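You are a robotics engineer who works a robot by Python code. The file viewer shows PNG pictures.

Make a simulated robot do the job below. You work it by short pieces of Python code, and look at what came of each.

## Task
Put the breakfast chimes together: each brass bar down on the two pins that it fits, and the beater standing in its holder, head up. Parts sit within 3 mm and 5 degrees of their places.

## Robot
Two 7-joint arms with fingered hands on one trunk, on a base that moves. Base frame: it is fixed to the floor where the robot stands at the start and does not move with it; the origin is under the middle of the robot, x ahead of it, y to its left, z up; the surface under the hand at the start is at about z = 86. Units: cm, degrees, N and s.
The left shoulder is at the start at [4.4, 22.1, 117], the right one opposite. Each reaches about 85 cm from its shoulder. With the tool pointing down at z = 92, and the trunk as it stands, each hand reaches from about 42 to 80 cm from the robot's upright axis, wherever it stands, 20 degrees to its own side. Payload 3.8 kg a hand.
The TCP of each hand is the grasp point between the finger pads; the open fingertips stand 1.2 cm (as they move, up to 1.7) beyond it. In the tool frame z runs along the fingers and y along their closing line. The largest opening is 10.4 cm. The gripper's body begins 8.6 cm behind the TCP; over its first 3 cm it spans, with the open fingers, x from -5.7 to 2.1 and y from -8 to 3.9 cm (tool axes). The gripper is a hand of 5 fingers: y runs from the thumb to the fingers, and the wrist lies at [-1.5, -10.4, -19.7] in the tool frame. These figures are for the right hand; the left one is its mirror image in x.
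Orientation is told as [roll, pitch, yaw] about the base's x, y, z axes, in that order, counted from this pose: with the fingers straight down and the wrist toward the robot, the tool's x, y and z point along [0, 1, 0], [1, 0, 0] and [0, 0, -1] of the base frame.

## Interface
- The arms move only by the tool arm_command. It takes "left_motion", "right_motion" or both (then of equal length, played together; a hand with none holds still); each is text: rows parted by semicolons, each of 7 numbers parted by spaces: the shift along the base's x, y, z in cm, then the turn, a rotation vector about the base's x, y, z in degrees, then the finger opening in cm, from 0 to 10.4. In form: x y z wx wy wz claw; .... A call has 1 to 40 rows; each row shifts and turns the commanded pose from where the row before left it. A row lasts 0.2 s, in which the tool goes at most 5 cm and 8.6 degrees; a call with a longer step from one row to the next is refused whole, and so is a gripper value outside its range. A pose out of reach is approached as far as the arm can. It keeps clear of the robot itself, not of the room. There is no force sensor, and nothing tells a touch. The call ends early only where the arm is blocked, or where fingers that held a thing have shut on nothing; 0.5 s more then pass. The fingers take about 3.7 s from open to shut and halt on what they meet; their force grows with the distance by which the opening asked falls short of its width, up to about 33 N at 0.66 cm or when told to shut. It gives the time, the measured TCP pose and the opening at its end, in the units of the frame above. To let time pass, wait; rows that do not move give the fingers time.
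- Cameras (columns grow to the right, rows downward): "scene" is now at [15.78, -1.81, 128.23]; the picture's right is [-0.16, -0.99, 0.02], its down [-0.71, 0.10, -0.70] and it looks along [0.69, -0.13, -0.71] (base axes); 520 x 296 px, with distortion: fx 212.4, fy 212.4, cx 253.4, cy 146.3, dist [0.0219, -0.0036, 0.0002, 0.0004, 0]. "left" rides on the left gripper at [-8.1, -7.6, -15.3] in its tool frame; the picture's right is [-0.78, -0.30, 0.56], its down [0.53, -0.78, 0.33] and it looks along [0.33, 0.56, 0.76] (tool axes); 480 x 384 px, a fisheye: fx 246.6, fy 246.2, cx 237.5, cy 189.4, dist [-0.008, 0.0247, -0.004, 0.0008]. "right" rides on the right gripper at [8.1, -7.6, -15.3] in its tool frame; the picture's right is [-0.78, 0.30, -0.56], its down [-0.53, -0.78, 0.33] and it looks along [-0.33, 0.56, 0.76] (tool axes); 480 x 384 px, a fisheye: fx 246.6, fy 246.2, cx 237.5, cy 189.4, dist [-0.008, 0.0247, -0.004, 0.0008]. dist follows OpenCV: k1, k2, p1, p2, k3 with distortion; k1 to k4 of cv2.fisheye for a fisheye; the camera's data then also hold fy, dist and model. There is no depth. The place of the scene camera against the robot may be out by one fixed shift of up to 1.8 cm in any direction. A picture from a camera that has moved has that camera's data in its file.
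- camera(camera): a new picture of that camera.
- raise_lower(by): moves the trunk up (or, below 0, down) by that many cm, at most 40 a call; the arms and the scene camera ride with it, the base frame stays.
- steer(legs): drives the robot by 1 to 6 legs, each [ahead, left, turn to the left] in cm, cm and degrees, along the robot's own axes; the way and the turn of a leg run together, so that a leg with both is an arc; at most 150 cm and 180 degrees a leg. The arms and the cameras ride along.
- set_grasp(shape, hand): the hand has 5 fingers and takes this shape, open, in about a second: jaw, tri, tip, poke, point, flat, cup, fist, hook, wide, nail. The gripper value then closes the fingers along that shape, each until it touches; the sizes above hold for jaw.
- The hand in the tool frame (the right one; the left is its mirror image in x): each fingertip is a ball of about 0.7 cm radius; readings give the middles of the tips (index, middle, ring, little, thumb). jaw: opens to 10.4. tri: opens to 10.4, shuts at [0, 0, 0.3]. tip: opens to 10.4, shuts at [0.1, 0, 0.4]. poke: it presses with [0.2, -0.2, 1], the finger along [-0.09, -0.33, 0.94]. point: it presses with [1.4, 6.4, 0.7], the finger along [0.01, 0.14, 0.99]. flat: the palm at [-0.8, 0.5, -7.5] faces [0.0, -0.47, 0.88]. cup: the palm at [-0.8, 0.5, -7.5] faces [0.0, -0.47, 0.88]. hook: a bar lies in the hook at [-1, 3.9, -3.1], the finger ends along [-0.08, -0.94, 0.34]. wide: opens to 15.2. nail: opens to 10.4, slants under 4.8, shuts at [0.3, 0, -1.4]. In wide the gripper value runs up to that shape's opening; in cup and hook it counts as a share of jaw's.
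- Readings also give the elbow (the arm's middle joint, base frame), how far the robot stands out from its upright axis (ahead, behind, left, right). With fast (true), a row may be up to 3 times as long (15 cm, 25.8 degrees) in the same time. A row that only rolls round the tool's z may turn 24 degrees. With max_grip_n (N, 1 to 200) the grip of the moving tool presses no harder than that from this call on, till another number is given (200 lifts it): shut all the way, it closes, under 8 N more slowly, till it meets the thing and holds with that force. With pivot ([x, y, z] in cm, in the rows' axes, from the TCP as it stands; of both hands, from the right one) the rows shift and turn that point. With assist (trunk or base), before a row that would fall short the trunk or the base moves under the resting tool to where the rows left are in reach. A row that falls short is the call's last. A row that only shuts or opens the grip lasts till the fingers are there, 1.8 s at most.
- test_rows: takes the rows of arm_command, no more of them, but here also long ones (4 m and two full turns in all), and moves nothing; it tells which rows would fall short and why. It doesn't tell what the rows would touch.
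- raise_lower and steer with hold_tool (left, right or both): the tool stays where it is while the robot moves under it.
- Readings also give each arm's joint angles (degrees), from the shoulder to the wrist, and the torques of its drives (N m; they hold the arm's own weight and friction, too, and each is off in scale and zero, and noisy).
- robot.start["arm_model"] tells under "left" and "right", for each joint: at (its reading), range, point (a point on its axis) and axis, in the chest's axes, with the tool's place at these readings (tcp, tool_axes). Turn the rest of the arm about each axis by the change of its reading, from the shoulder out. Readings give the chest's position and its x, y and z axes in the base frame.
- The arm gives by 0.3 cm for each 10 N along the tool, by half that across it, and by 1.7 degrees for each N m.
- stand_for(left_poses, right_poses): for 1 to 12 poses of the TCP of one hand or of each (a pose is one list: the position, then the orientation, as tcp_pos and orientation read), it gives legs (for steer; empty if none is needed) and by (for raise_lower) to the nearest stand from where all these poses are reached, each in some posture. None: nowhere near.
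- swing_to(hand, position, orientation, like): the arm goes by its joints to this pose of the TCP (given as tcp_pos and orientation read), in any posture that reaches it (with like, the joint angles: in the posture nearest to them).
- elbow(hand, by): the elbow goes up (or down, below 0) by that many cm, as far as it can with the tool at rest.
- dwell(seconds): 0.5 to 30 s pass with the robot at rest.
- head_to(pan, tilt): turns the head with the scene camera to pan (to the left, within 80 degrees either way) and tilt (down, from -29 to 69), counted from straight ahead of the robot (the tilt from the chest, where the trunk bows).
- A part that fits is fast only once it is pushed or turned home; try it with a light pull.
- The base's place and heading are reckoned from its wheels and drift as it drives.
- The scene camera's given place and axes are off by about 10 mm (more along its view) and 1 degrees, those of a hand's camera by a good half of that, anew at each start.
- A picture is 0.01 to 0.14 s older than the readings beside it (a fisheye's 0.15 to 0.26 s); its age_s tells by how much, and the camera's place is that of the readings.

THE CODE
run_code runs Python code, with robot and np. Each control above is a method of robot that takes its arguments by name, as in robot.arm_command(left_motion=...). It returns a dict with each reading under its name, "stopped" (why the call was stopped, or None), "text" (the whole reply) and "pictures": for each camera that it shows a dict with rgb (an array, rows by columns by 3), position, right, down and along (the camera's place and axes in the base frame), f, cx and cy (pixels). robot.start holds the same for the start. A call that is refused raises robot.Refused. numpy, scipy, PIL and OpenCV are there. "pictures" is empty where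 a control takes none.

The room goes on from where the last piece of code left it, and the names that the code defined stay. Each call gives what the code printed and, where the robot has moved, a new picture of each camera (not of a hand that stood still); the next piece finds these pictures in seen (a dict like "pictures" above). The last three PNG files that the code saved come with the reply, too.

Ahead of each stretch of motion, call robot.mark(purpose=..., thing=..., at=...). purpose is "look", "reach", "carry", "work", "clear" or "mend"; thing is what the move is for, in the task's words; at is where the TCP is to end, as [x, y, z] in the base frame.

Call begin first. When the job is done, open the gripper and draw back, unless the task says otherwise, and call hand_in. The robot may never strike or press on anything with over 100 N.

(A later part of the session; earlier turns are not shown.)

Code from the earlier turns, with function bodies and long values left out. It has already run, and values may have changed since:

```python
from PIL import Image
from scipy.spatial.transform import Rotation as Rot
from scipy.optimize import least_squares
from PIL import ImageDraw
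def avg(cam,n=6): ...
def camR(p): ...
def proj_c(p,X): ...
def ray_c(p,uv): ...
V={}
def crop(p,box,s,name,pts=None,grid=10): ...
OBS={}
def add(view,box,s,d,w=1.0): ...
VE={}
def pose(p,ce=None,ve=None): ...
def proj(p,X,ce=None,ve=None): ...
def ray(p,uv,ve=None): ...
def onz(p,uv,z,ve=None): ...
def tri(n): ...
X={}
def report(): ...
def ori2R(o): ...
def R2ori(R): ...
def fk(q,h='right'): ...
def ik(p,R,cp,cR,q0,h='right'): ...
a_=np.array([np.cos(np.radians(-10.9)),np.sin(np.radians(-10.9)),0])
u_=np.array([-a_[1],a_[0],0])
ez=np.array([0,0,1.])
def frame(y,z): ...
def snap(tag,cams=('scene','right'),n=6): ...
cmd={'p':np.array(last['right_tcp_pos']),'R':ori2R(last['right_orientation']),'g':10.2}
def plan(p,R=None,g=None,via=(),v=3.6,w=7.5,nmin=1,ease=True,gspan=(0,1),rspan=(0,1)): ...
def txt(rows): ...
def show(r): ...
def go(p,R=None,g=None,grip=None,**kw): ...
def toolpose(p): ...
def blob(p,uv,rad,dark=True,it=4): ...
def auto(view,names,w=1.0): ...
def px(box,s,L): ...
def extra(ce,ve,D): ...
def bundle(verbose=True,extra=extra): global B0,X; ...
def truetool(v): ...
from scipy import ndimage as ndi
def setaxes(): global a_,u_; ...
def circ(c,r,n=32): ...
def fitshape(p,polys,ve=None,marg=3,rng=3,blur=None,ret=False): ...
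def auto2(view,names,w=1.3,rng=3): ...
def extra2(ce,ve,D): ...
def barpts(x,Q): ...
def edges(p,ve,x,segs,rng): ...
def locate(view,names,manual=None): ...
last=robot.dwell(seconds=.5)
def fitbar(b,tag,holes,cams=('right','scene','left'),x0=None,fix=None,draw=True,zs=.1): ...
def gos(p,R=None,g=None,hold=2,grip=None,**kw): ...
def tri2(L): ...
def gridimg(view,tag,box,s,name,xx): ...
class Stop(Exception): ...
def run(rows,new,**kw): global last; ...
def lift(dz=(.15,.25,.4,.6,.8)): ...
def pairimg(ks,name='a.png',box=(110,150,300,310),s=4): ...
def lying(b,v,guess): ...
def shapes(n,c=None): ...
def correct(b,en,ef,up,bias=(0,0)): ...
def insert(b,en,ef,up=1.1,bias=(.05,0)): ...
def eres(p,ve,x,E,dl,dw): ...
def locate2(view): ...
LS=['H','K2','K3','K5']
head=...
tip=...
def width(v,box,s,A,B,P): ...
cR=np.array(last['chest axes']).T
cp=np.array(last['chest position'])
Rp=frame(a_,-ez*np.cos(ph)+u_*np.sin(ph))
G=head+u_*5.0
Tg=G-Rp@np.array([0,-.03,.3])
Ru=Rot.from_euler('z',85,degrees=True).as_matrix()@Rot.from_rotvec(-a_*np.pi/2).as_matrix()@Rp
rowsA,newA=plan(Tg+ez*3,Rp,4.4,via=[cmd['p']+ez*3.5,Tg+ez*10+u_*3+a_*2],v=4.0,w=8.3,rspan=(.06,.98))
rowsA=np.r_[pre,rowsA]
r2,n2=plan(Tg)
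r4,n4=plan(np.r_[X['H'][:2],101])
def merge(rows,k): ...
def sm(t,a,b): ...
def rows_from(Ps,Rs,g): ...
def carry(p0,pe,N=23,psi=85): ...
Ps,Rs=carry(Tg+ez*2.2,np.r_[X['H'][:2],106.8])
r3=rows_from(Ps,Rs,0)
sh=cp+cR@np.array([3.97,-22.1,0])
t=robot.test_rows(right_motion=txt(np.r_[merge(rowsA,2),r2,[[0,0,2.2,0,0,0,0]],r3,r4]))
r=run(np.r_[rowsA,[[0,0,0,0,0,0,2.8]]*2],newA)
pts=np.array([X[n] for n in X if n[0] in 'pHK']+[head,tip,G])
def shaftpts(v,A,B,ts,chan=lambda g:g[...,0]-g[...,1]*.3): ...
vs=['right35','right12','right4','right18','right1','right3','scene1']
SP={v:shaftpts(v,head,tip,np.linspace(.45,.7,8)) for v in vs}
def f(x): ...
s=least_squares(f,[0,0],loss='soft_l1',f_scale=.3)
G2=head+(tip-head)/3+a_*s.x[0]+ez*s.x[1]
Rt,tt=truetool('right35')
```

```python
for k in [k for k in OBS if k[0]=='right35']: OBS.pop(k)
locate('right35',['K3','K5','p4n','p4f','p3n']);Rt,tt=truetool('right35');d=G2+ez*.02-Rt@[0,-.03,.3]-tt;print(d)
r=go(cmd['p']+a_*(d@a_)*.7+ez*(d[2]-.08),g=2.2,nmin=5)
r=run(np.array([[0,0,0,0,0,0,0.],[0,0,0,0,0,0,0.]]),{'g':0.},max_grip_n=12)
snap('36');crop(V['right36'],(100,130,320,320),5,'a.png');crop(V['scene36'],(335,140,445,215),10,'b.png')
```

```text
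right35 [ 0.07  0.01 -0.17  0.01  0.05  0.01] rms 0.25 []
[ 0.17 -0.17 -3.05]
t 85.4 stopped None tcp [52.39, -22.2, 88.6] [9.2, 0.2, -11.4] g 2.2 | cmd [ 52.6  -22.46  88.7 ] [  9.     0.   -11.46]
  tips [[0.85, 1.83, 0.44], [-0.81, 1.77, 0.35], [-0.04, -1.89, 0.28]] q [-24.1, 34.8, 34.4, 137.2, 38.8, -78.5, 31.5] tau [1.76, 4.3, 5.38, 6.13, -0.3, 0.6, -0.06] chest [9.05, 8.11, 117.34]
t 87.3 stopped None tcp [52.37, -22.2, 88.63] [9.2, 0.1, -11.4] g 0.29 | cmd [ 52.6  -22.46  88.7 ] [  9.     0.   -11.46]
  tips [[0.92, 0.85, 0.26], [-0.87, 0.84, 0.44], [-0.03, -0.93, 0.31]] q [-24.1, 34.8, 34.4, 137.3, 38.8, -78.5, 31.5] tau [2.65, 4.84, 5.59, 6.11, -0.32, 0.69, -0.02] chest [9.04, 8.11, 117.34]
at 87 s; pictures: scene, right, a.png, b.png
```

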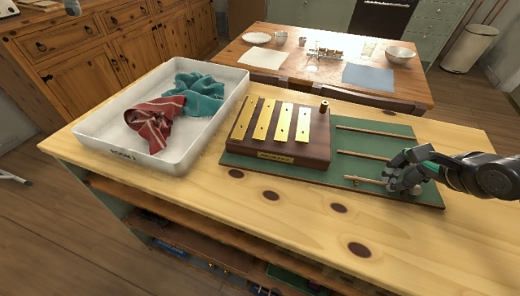

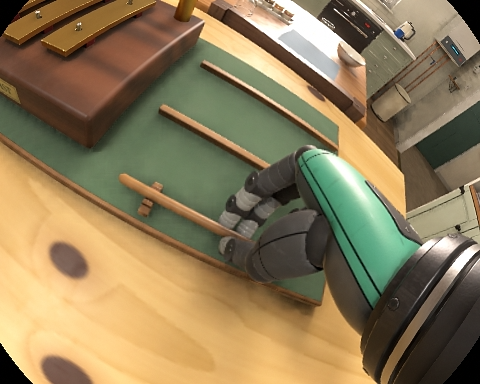

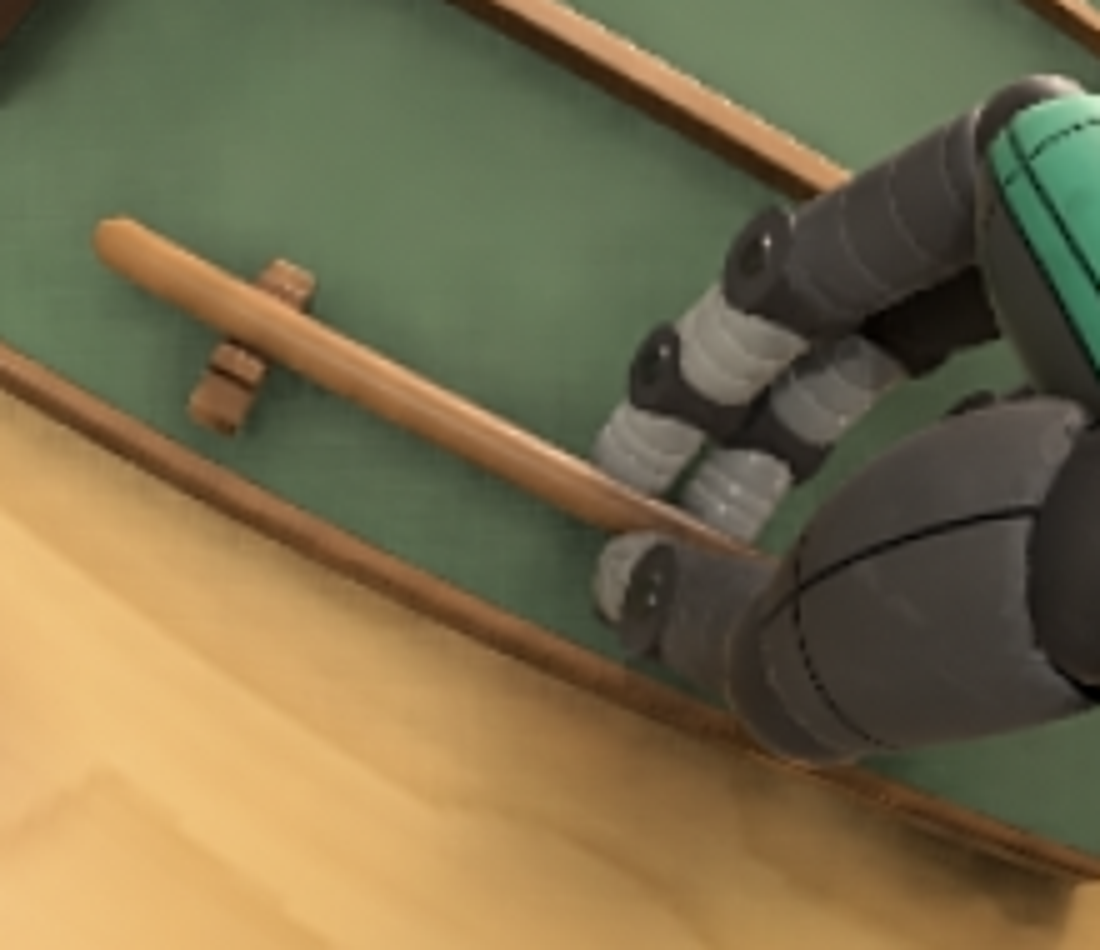

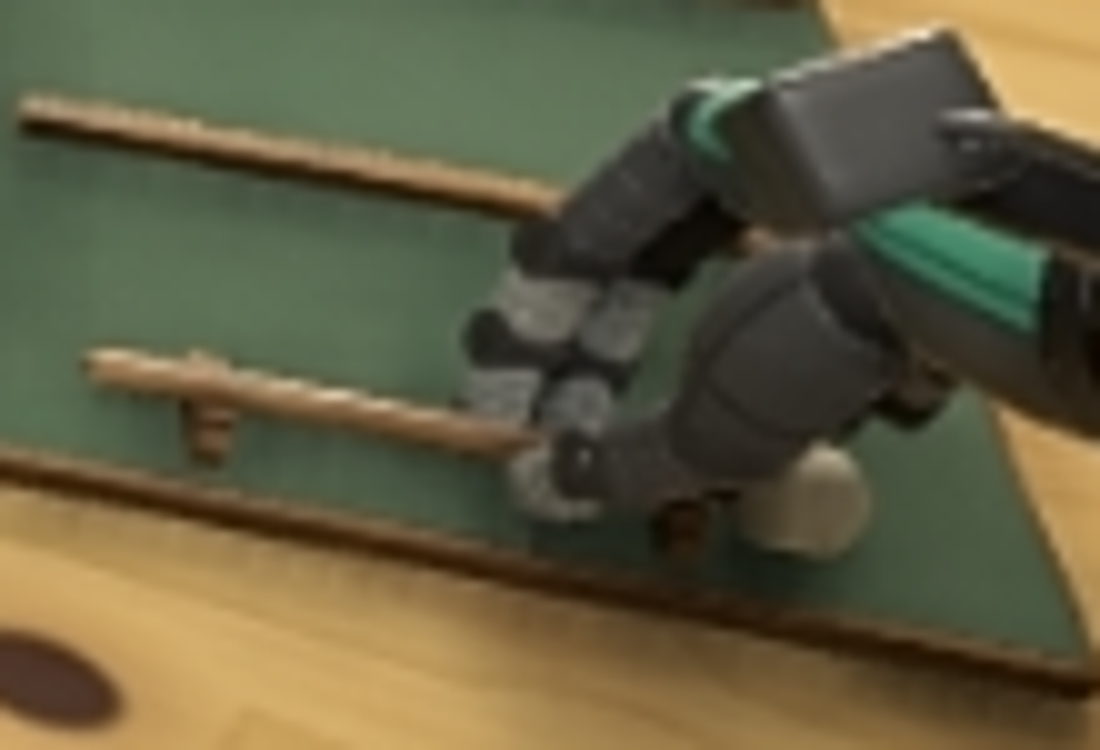

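```python
robot.mark(purpose='carry',thing='beater',at=[74.9,-10.6,101.6])
r=lift()
snap('37');pairimg(['right36','right37'],box=(100,150,300,300));crop(V['scene37'],(335,130,445,205),10,'b.png')
```

```text
t 88.7 stopped None tcp [52.56, -22.22, 90.76] [9.2, 0.1, -11.5] g 0.29 | cmd [ 52.6  -22.46  90.9 ] [  9.     0.   -11.46]
  tips [[0.92, 0.85, 0.26], [-0.87, 0.84, 0.44], [-0.03, -0.93, 0.31]] q [-22.3, 36.4, 36.3, 138.6, 41.1, -82.2, 32.6] tau [2.81, 5.23, 5.44, 5.71, -0.17, 0.51, -0.04] chest [9.06, 8.11, 117.34]
at 89 s; pictures: scene, right, a.png, b.png
```

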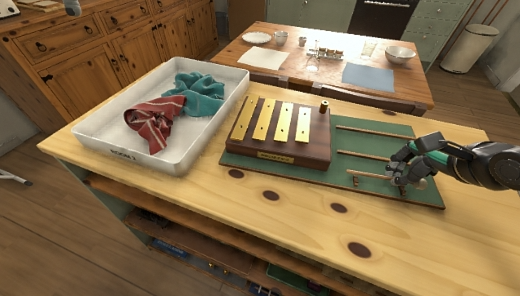

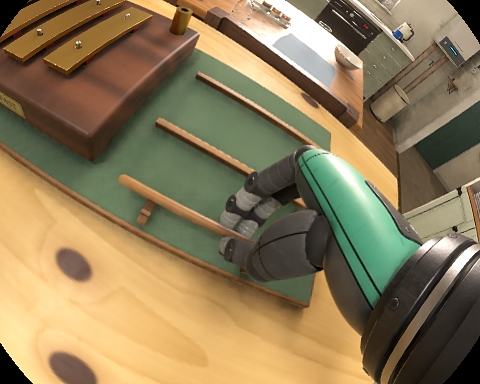

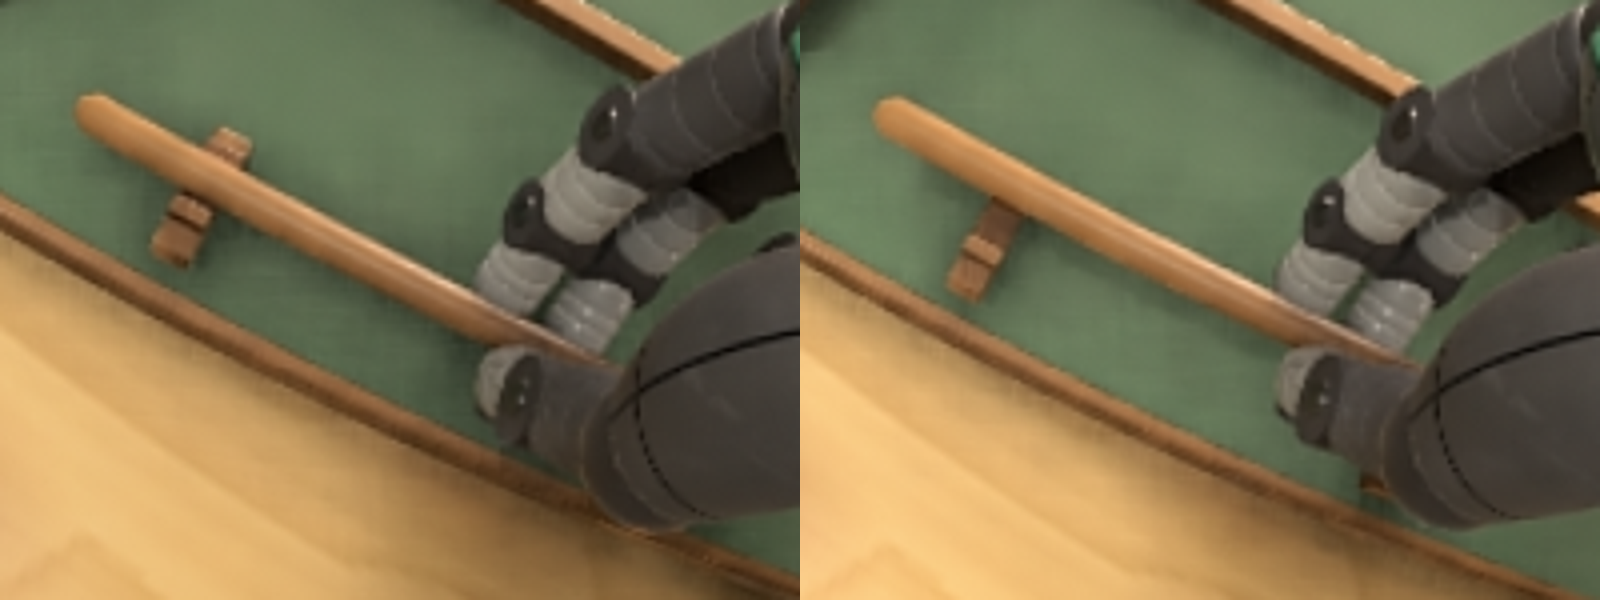

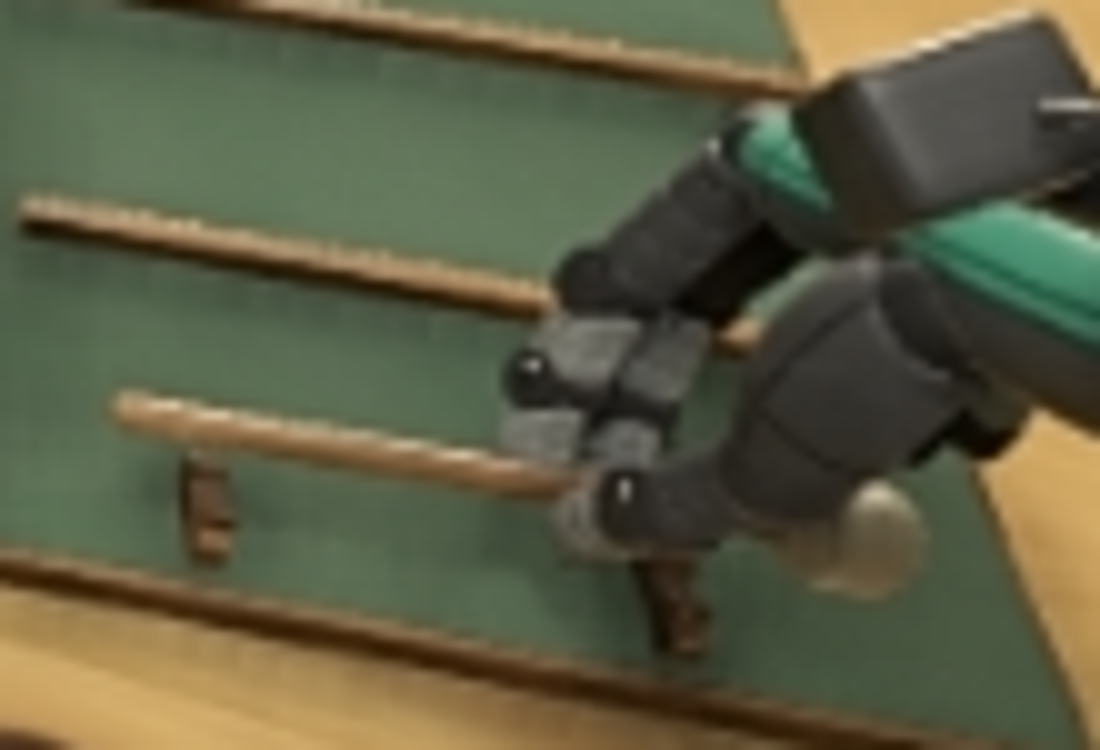

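```python
Rg=ori2R([9.2,.1,-11.4]);tipT=Rg.T@(tip-np.array([52.37,-22.2,88.63]));print(tipT)
pe=X['H']+ez*1.3-Ru@tipT
Ps,Rs=carry(cmd['p'],pe,N=24);r3=rows_from(Ps,Rs,0)
print(np.array([p+R@tipT for p,R in zip(Ps,Rs)])[-6:].T)
t=robot.test_rows(right_motion=txt(np.r_[r3,[[0,0,-6,0,0,0,0]]]));print(t['text'][:200])
assert t['text'].startswith('every row')
r=run(np.r_[r3,np.zeros((3,7))],dict(p=pe,R=Rs[-1]));print(r['right_elbow'])
snap('38')
pts=np.array([X[n] for n in X if n[0] in 'pHK'])
crop(V['right38'],(0,0,480,384),3,'a.png',proj(V['right38'],pts))
crop(V['scene38'],(280,40,400,140),10,'b.png',proj(V['scene38'],pts))
```

```text
[9.64 0.05 1.7 ]
[[ 68.73  70.42  71.96  73.31  74.35  74.89]
 [-12.06 -11.75 -11.45 -11.18 -10.92 -10.64]
 [ 96.68  96.43  96.27  96.19  96.15  96.15]]
every row is in reach
right fingertips at the last pose, as now bent (base frame): [[75.1, -9.7, 98.9], [75.5, -9.9, 100.7], [68.7, -9.1, 103.4], [68.4, -9.2, 104.6], [74.8, -11.5, 99.8]]
t 94.2 stopped None tcp [74.72, -10.54, 105.91] [-80.9, 0.0, 73.3] g 0.32 | cmd [ 74.72 -10.64 105.93] [-81.     0.    73.54]
  tips [[0.92, 0.85, 0.26], [-0.79, 0.79, 0.45], [0.14, -0.93, 0.29]] q [20.0, 59.1, -12.7, 119.7, 17.2, -33.6, -39.3] tau [9.11, 5.24, 8.26, 4.41, -0.38, 0.6, 0.02] chest [9.05, 8.16, 117.38]
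[28.68, -35.49, 102.69]
at 94 s; pictures: scene, right, a.png, b.png
```

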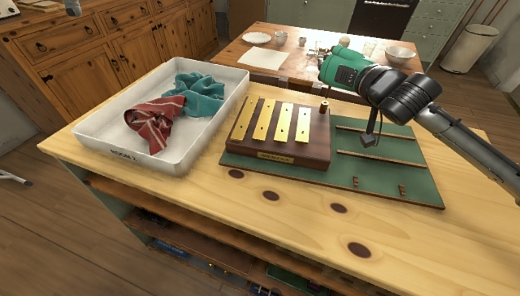

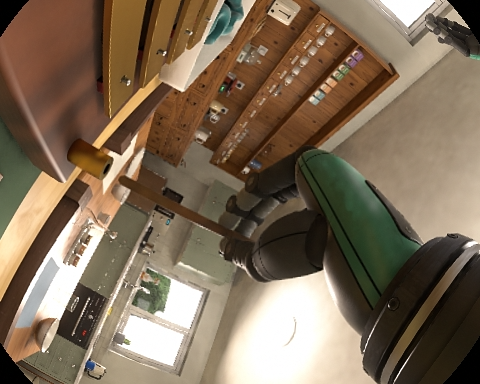

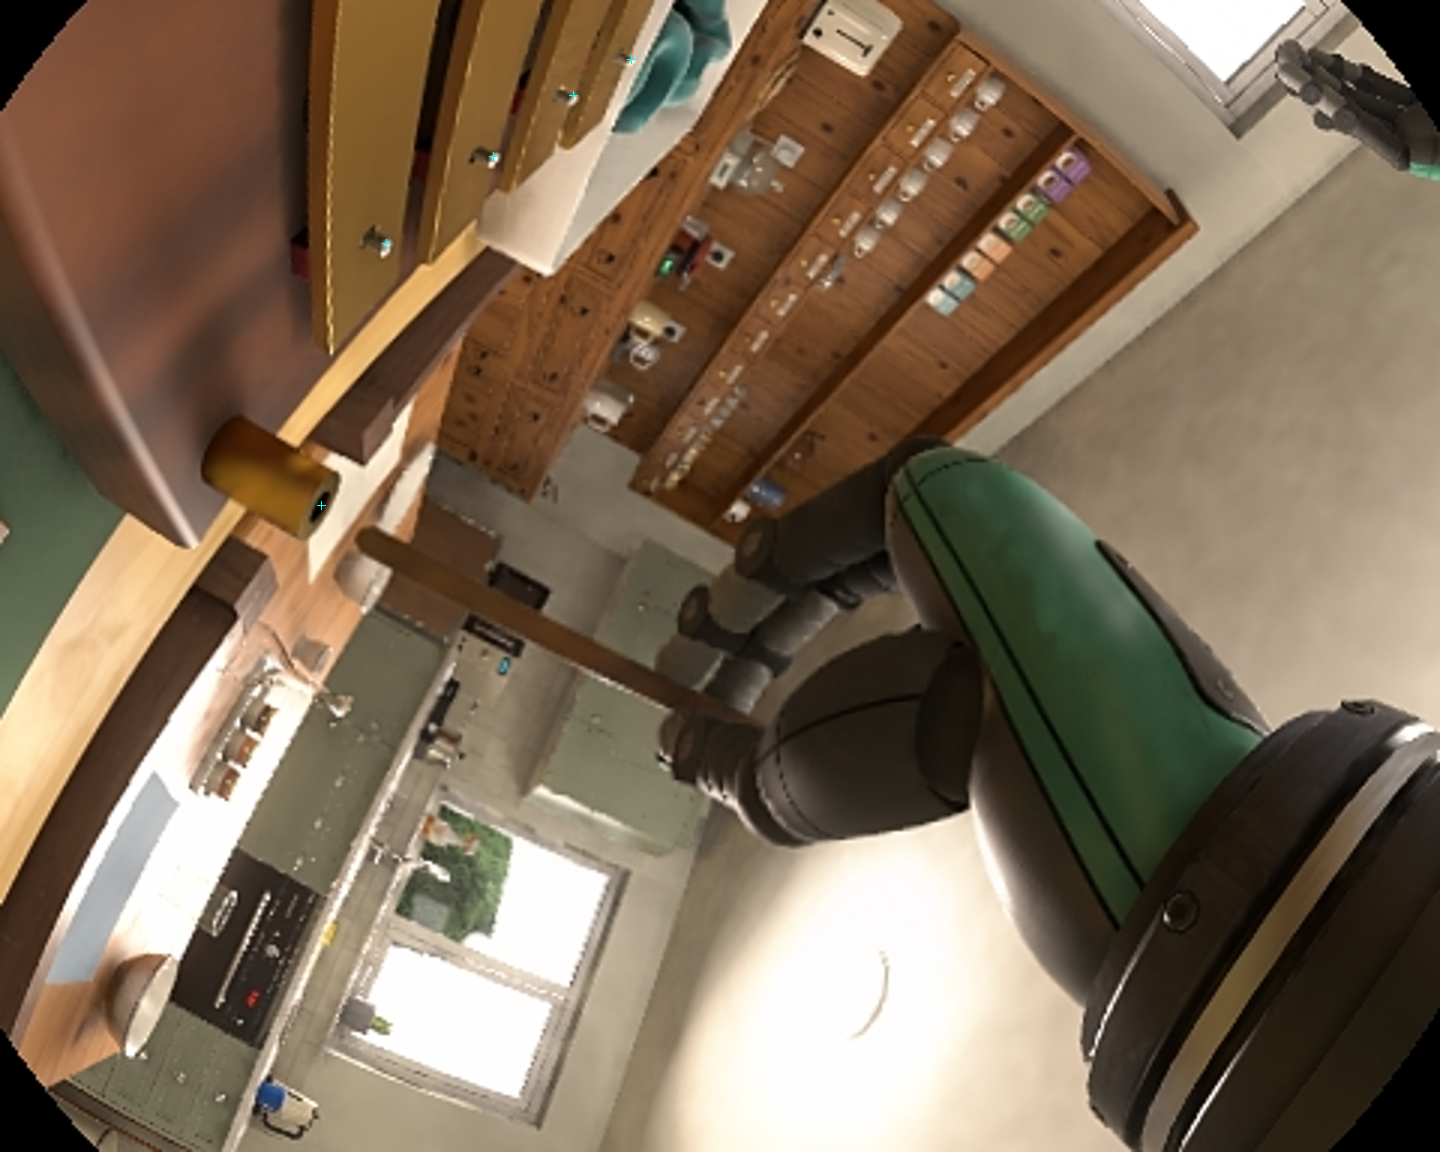

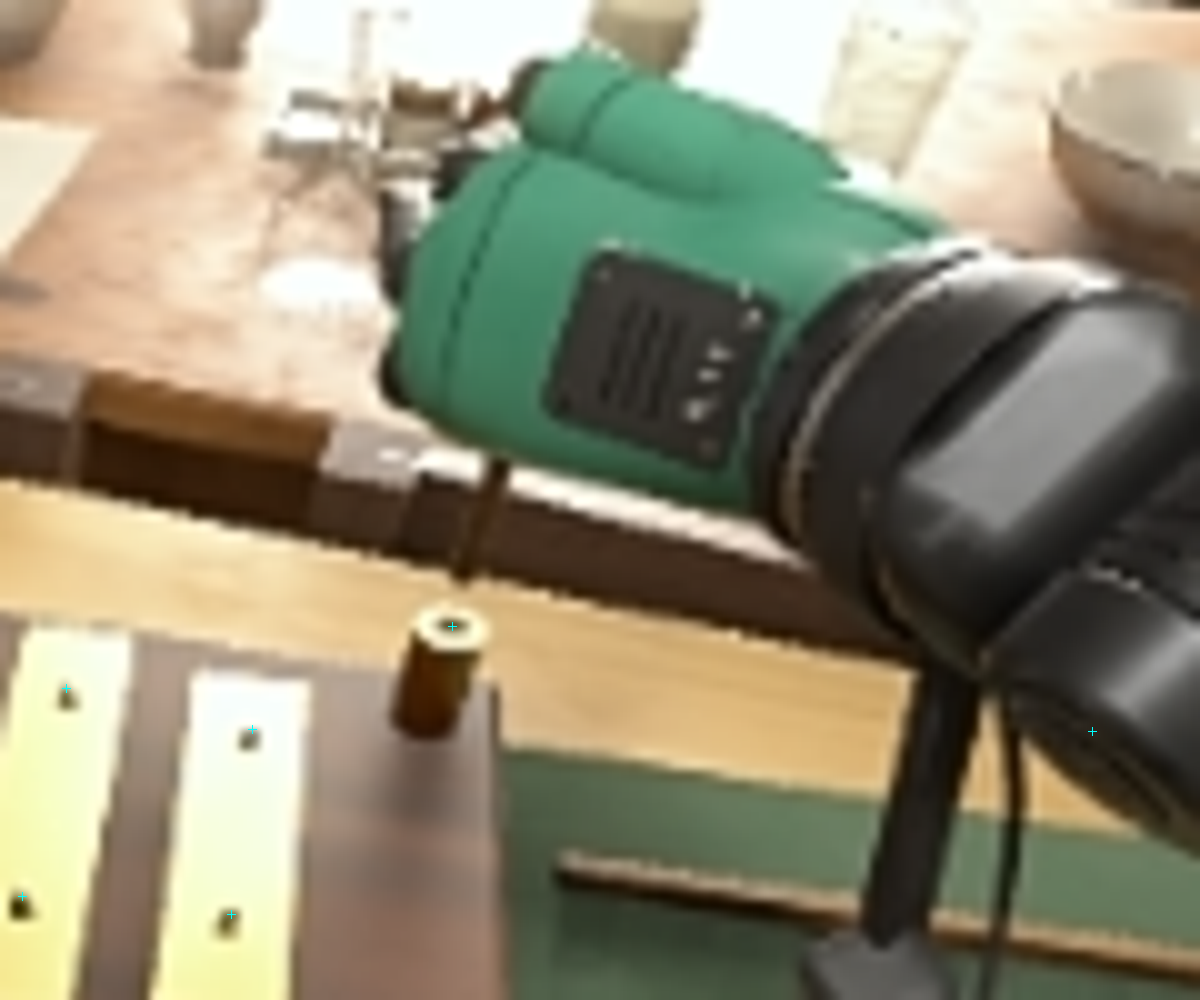

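```python
locate('right38',['H','p4f','p3f','p2f']);locate('scene38',LS)
def beat(tag):
    Rt,tt=truetool('right'+tag);tp=tt+Rt@tipT;print(tt,'tip by kinematics rel H',tp-X['H'])
    pts=np.r_[[X['H']+ez*k for k in(0,1,2,3,5,8)]]
    for c,box,s,nm in(('right',(60,130,180,220),11,'a.png'),('scene',(310,80,342,118),28,'b.png')):
        crop(V[c+tag],box,s,nm,proj(V[c+tag],pts,None,VE[c+tag]))
        im=Image.open(nm).point(lambda v:255*(v/255)**.75);d=ImageDraw.Draw(im);x,y=(proj(V[c+tag],tp,None,VE[c+tag])[0]+.5-box[:2])*s;d.ellipse([x-4,y-4,x+4,y+4],outline=(255,0,255));im.save(nm)
beat('38')
```

```text
right38 [ 0.09  0.01 -0.17  0.03 -0.05 -0.18] rms 0.64 [('H', array([1.7, 0.2]))]
scene38 [ 0.03  0.01  0.01 -0.01 -0.   -0.02] rms 0.11 []
[ 74.55 -10.54 105.88] tip by kinematics rel H [-0.18  0.07  1.25]
at 94 s; pictures: a.png, b.png
```

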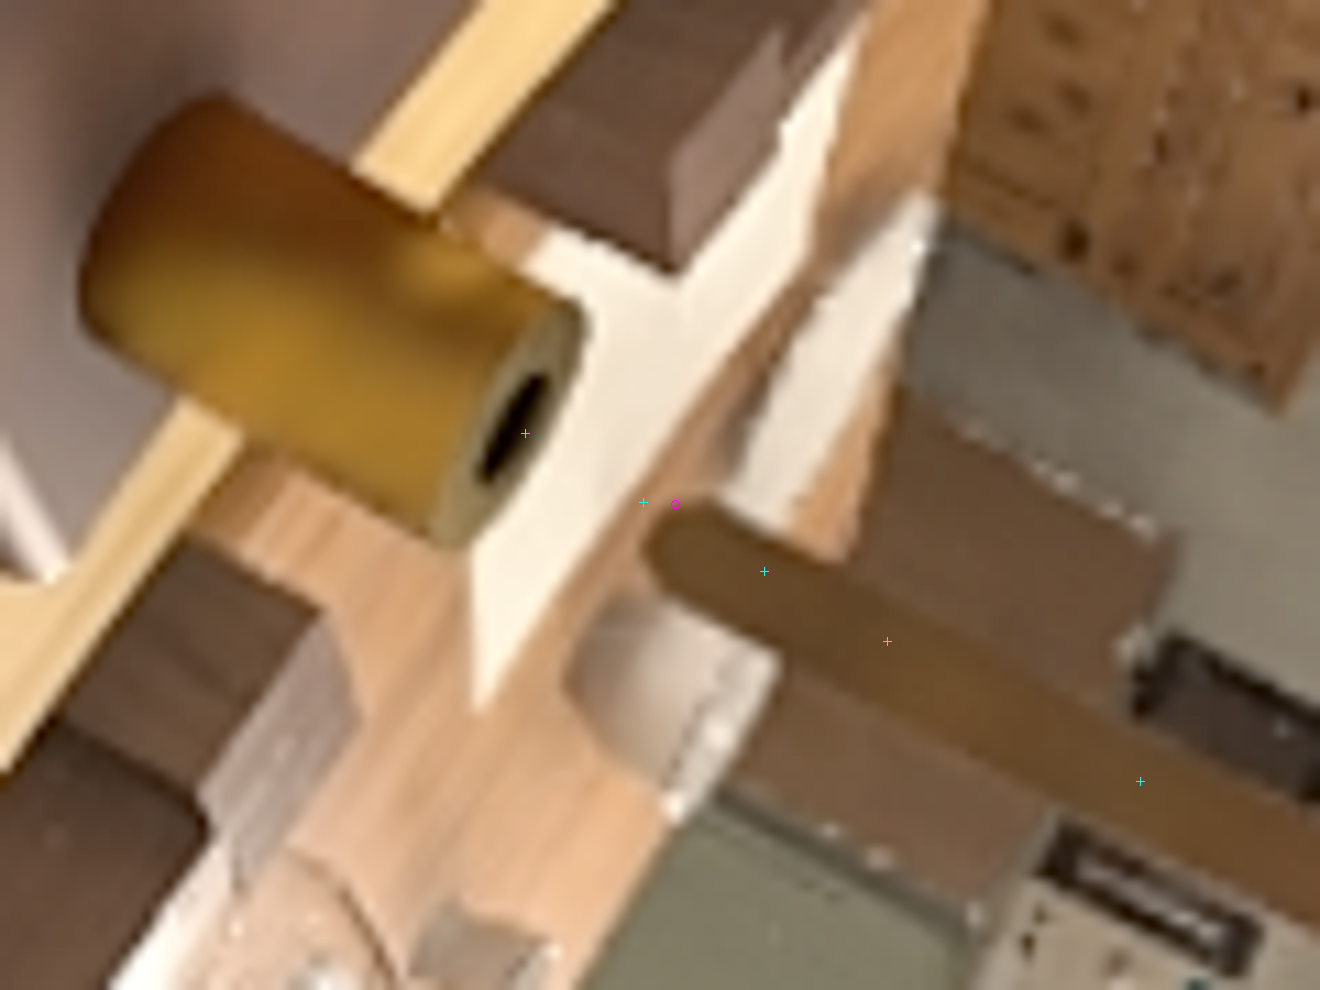

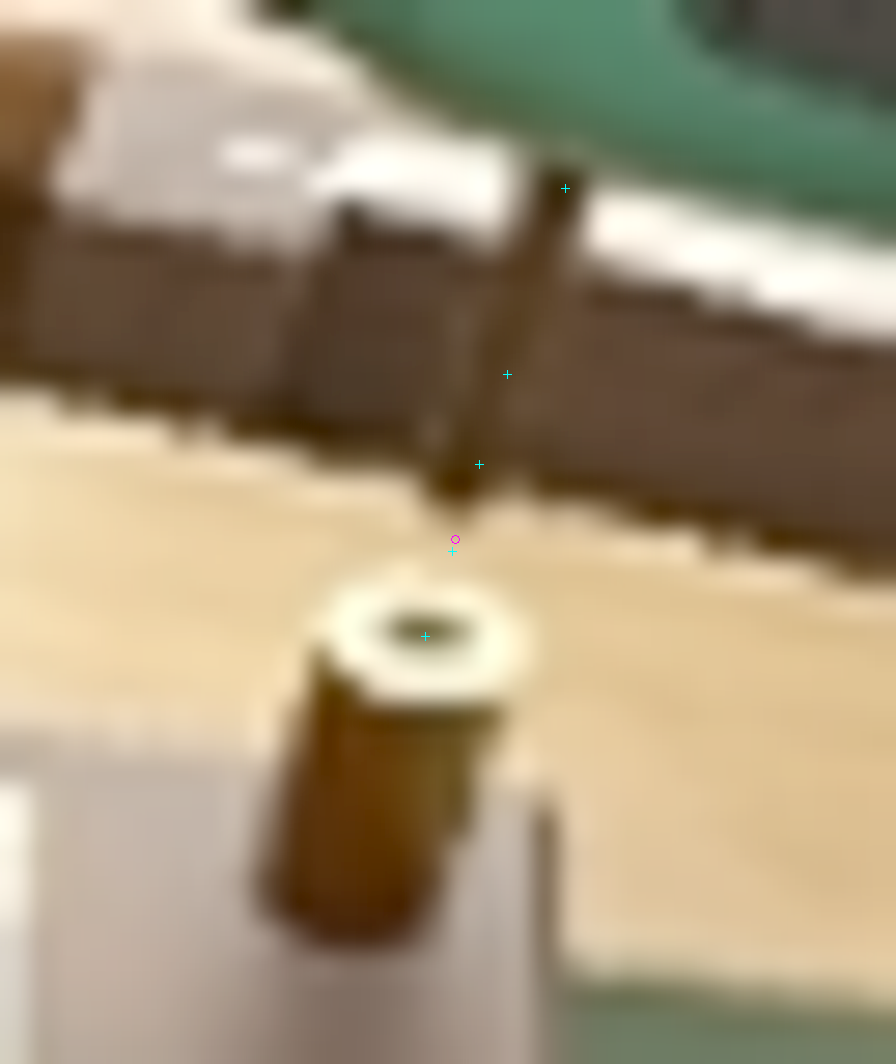

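```python
r=gos(cmd['p']+[-.38,.03,-.85],nmin=3,hold=3)
snap('39')
def loc3(tag):
    v='right'+tag;p=V[v];VE[v]=np.zeros(6);locate(v,['p4f','p3f','p2f']);locate('scene'+tag,['K2','K3','K5'])
loc3('39');beat('39')
```

```text
t 95.5 stopped None tcp [74.35, -10.58, 105.12] [-80.9, 0.0, 73.3] g 0.32 | cmd [ 74.34 -10.61 105.08] [-81.     0.    73.54]
  tips [[0.92, 0.85, 0.26], [-0.79, 0.79, 0.45], [0.14, -0.93, 0.29]] q [18.0, 58.6, -12.0, 119.9, 15.6, -32.9, -38.8] tau [9.01, 4.91, 8.17, 4.58, -0.45, 0.63, 0.03] chest [9.06, 8.17, 117.38]
right39 [ 0.03 -0.01  0.01 -0.1  -0.01 -0.2 ] rms 0.09 []
scene39 [-0.   -0.    0.   -0.    0.01  0.01] rms 0.05 []
[ 74.35 -10.55 104.98] tip by kinematics rel H [-0.4   0.08  0.35]
at 96 s; pictures: scene, right, a.png, b.png
```

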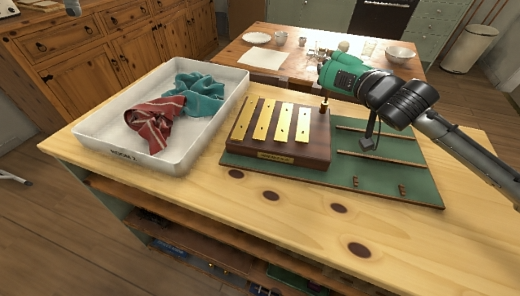

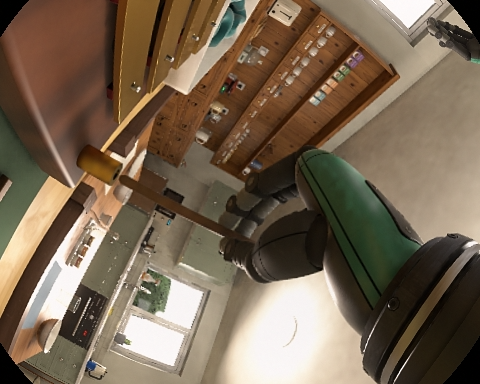

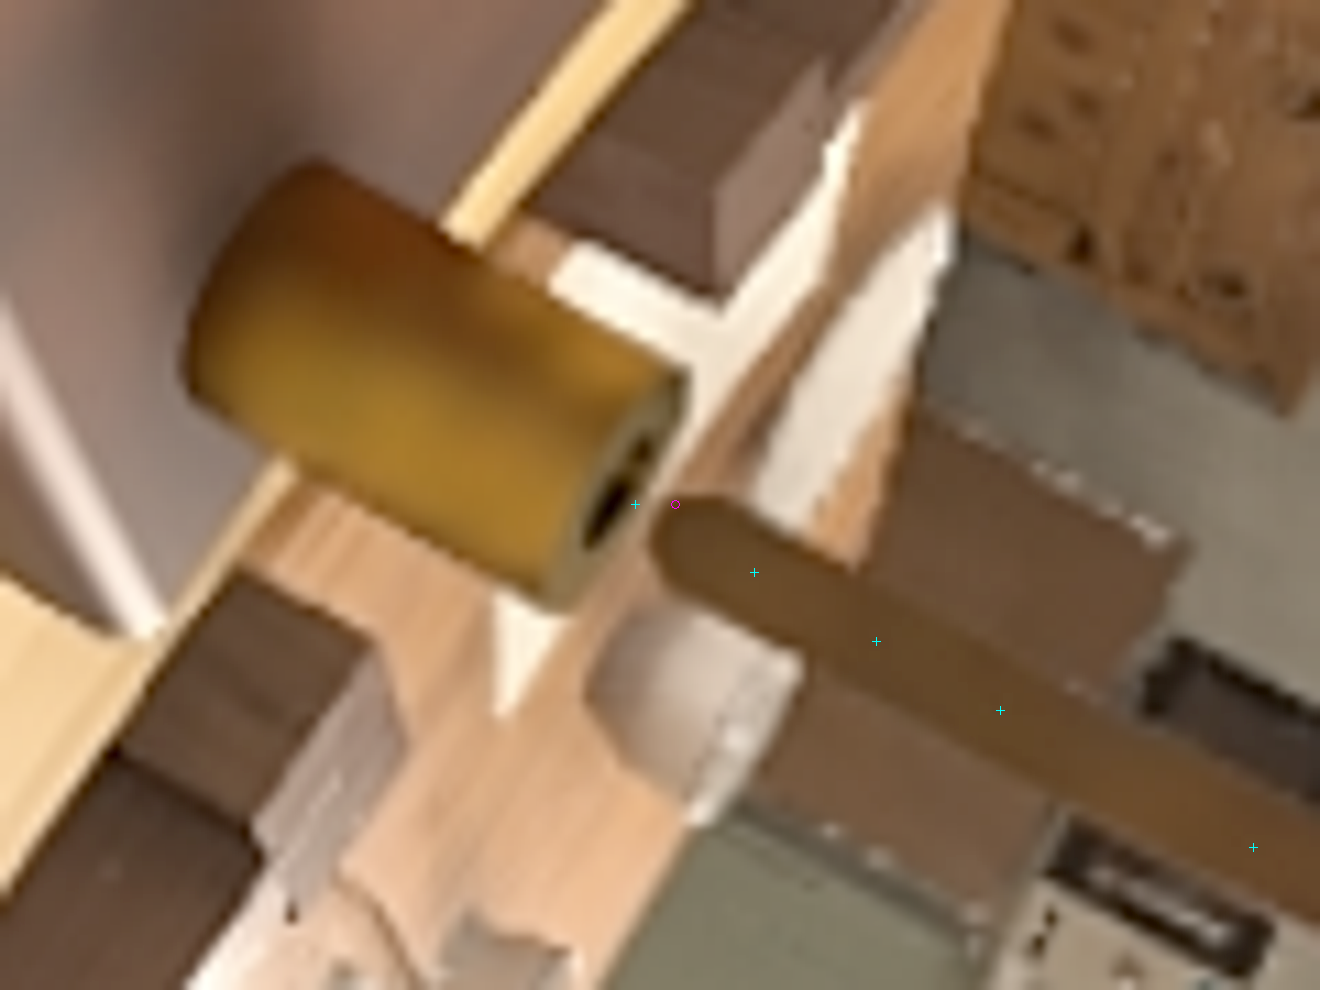

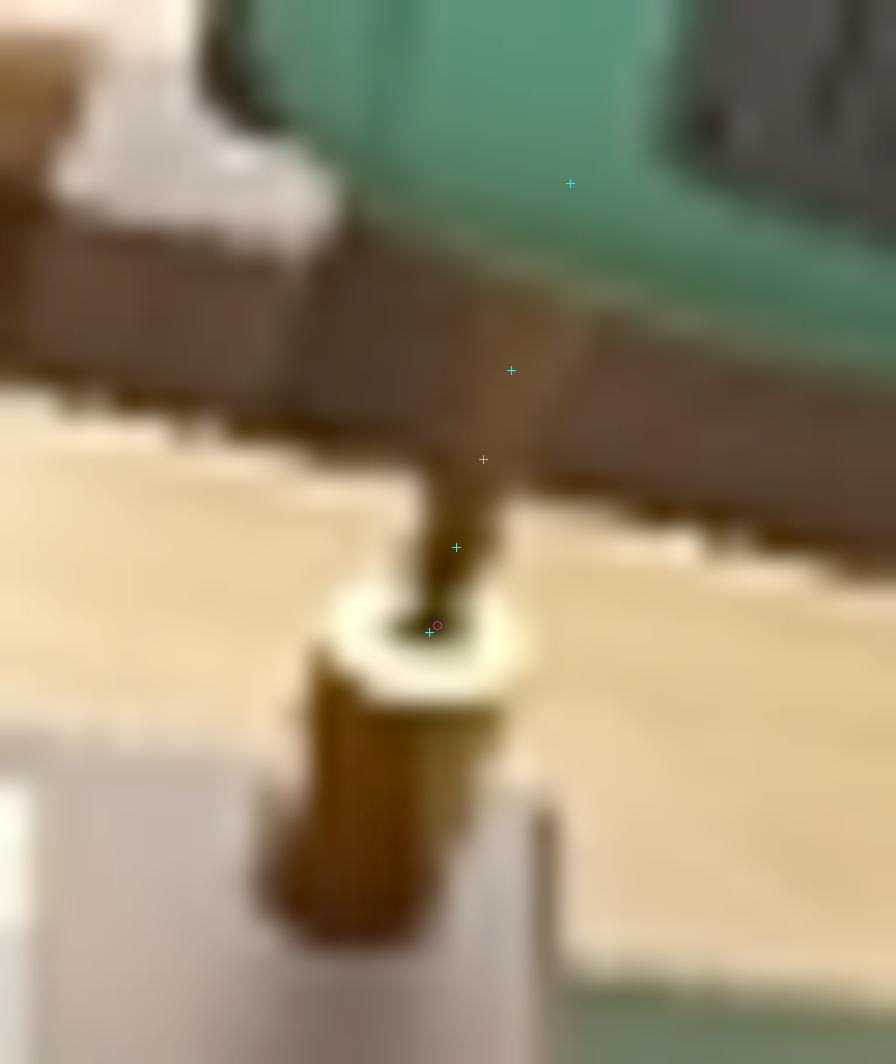

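```python
r=gos(cmd['p']+[0,0,-1.3],v=.3,ease=False,hold=1)
snap('40');loc3('40');beat('40')
```

```text
t 96.8 stopped None tcp [74.29, -10.54, 103.76] [-80.9, 0.0, 73.3] g 0.32 | cmd [ 74.34 -10.61 103.78] [-81.     0.    73.54]
  tips [[0.92, 0.85, 0.26], [-0.79, 0.79, 0.45], [0.14, -0.93, 0.29]] q [16.4, 57.3, -12.0, 119.2, 13.6, -31.6, -38.6] tau [9.51, 4.94, 7.95, 4.89, -0.5, 0.63, 0.0] chest [9.05, 8.16, 117.38]
right40 [ 0.05 -0.02 -0.04 -0.02 -0.09  0.01] rms 0.13 []
scene40 [-0.   -0.    0.   -0.    0.01  0.01] rms 0.06 []
[ 74.39 -10.49 103.76] tip by kinematics rel H [-0.37  0.16 -0.87]
at 97 s; pictures: scene, right, a.png, b.png
```

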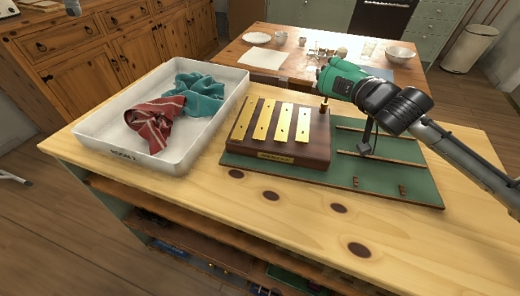

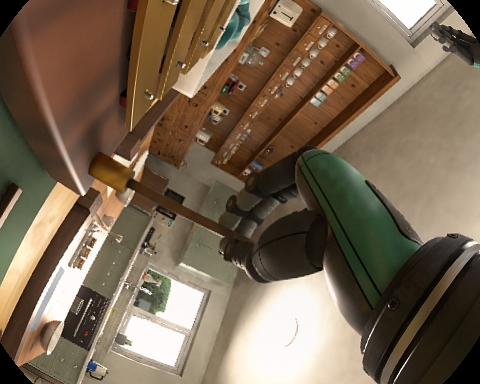

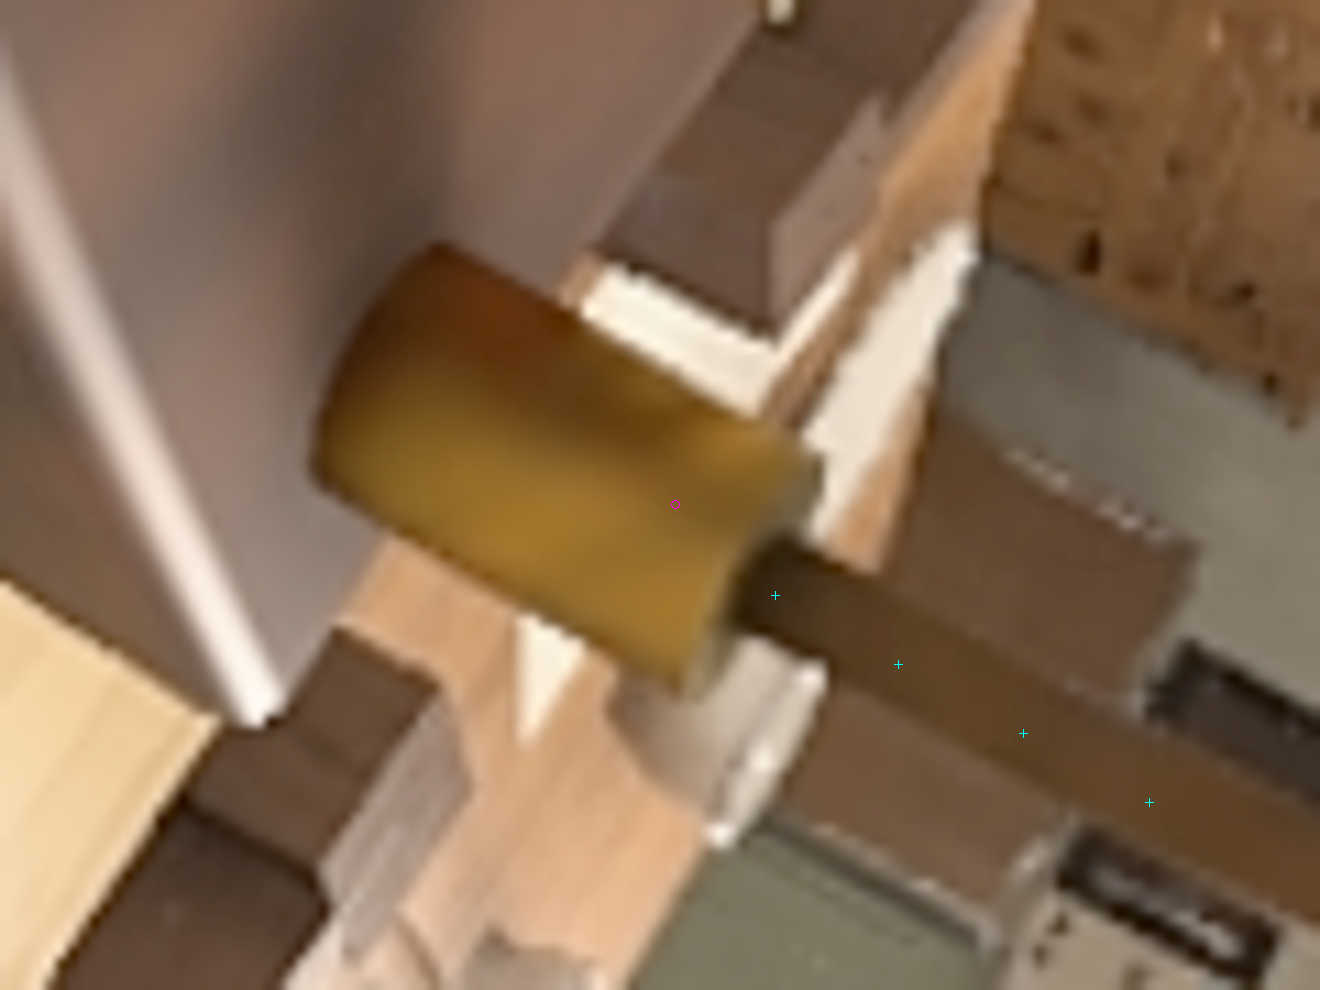

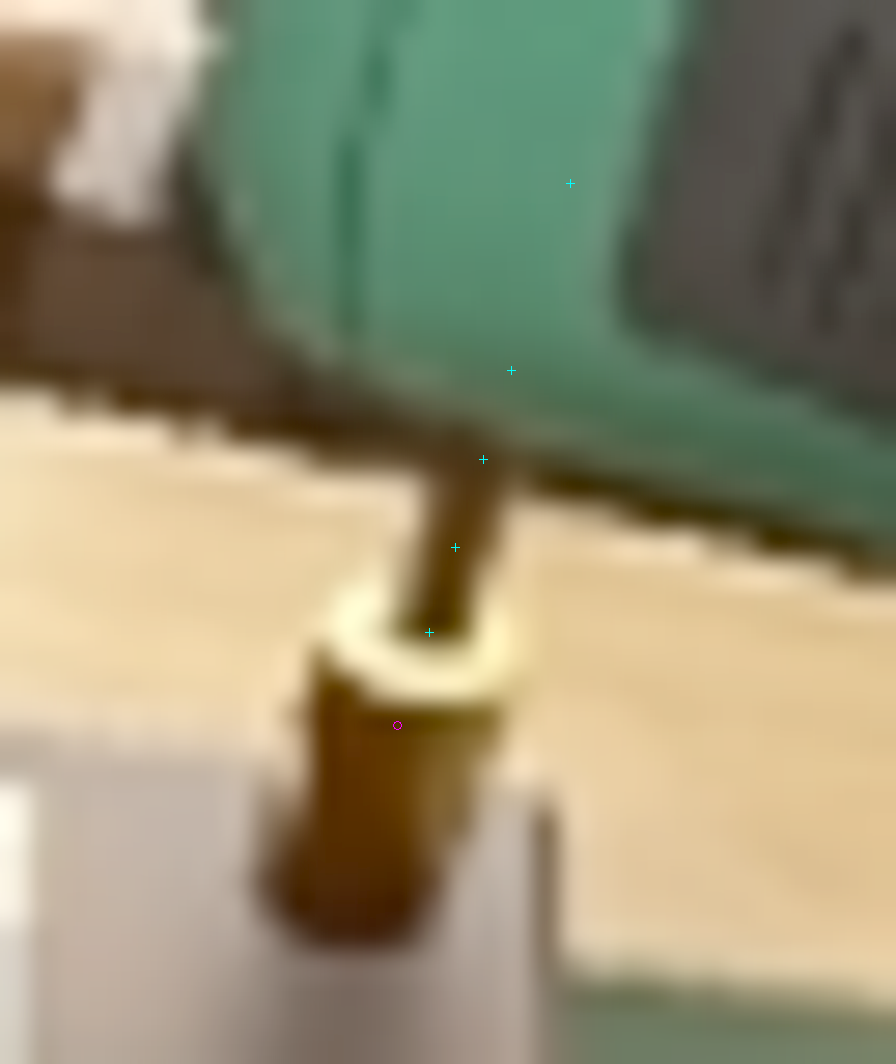

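```python
tau0=np.array(last['right_joint torques'])
dR=Rot.from_rotvec(cmd['R'][:,1]*np.radians(1.5)).as_matrix()
p1=X['H']+dR@(cmd['p']-X['H']);print(p1-cmd['p'])
r=gos(p1+[0.03,0,-1.95],dR@cmd['R'],v=.4,ease=False,hold=1)
print(np.array(r['right_joint torques'])-tau0)
if (np.array(r['right_joint torques'])-tau0)[[0,2]].sum()>-2.5:
    r=gos(cmd['p']-ez*.5,v=.2,ease=False,hold=1);print(np.array(r['right_joint torques'])-tau0)
snap('41');loc3('41');beat('41');pairimg(['right40','right41'],'c.png',box=(80,130,280,300))
```

```text
[ 0.22 -0.07  0.01]
t 98.3 stopped None tcp [74.44, -10.68, 101.61] [-79.7, -0.1, 73.4] g 0.32 | cmd [ 74.59 -10.68 101.84] [-79.5    0.    73.54]
  tips [[0.92, 0.85, 0.26], [-0.79, 0.79, 0.45], [0.14, -0.93, 0.29]] q [15.2, 56.1, -12.6, 117.7, 12.5, -30.1, -38.4] tau [9.39, 4.9, 7.92, 5.2, -0.46, 0.57, 0.0] chest [9.04, 8.16, 117.38]
[-0.12 -0.04 -0.03  0.31  0.04 -0.06  0.  ]
t 99.4 stopped None tcp [74.41, -10.55, 101.39] [-79.5, 0.1, 73.4] g 0.32 | cmd [ 74.59 -10.68 101.34] [-79.5    0.    73.54]
  tips [[0.92, 0.85, 0.26], [-0.77, 0.76, 0.41], [0.1, -0.9, 0.26]] q [15.1, 55.9, -12.7, 117.6, 12.3, -30.0, -38.4] tau [6.21, 5.19, 6.05, 4.17, 0.25, 0.23, 0.24] chest [9.0, 8.17, 117.39]
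[-3.3   0.25 -1.9  -0.72  0.75 -0.4   0.24]
right41 [-0.05 -0.03  0.01 -0.28 -0.02  0.09] rms 2.56 [('p3f', array([-4. ,  4.8]))]
scene41 [-0.   -0.    0.   -0.    0.01  0.01] rms 0.08 []
[ 74.67 -10.43 101.33] tip by kinematics rel H [-0.29  0.28 -3.3 ]
at 99 s; pictures: scene, right, a.png, b.png, c.png
```

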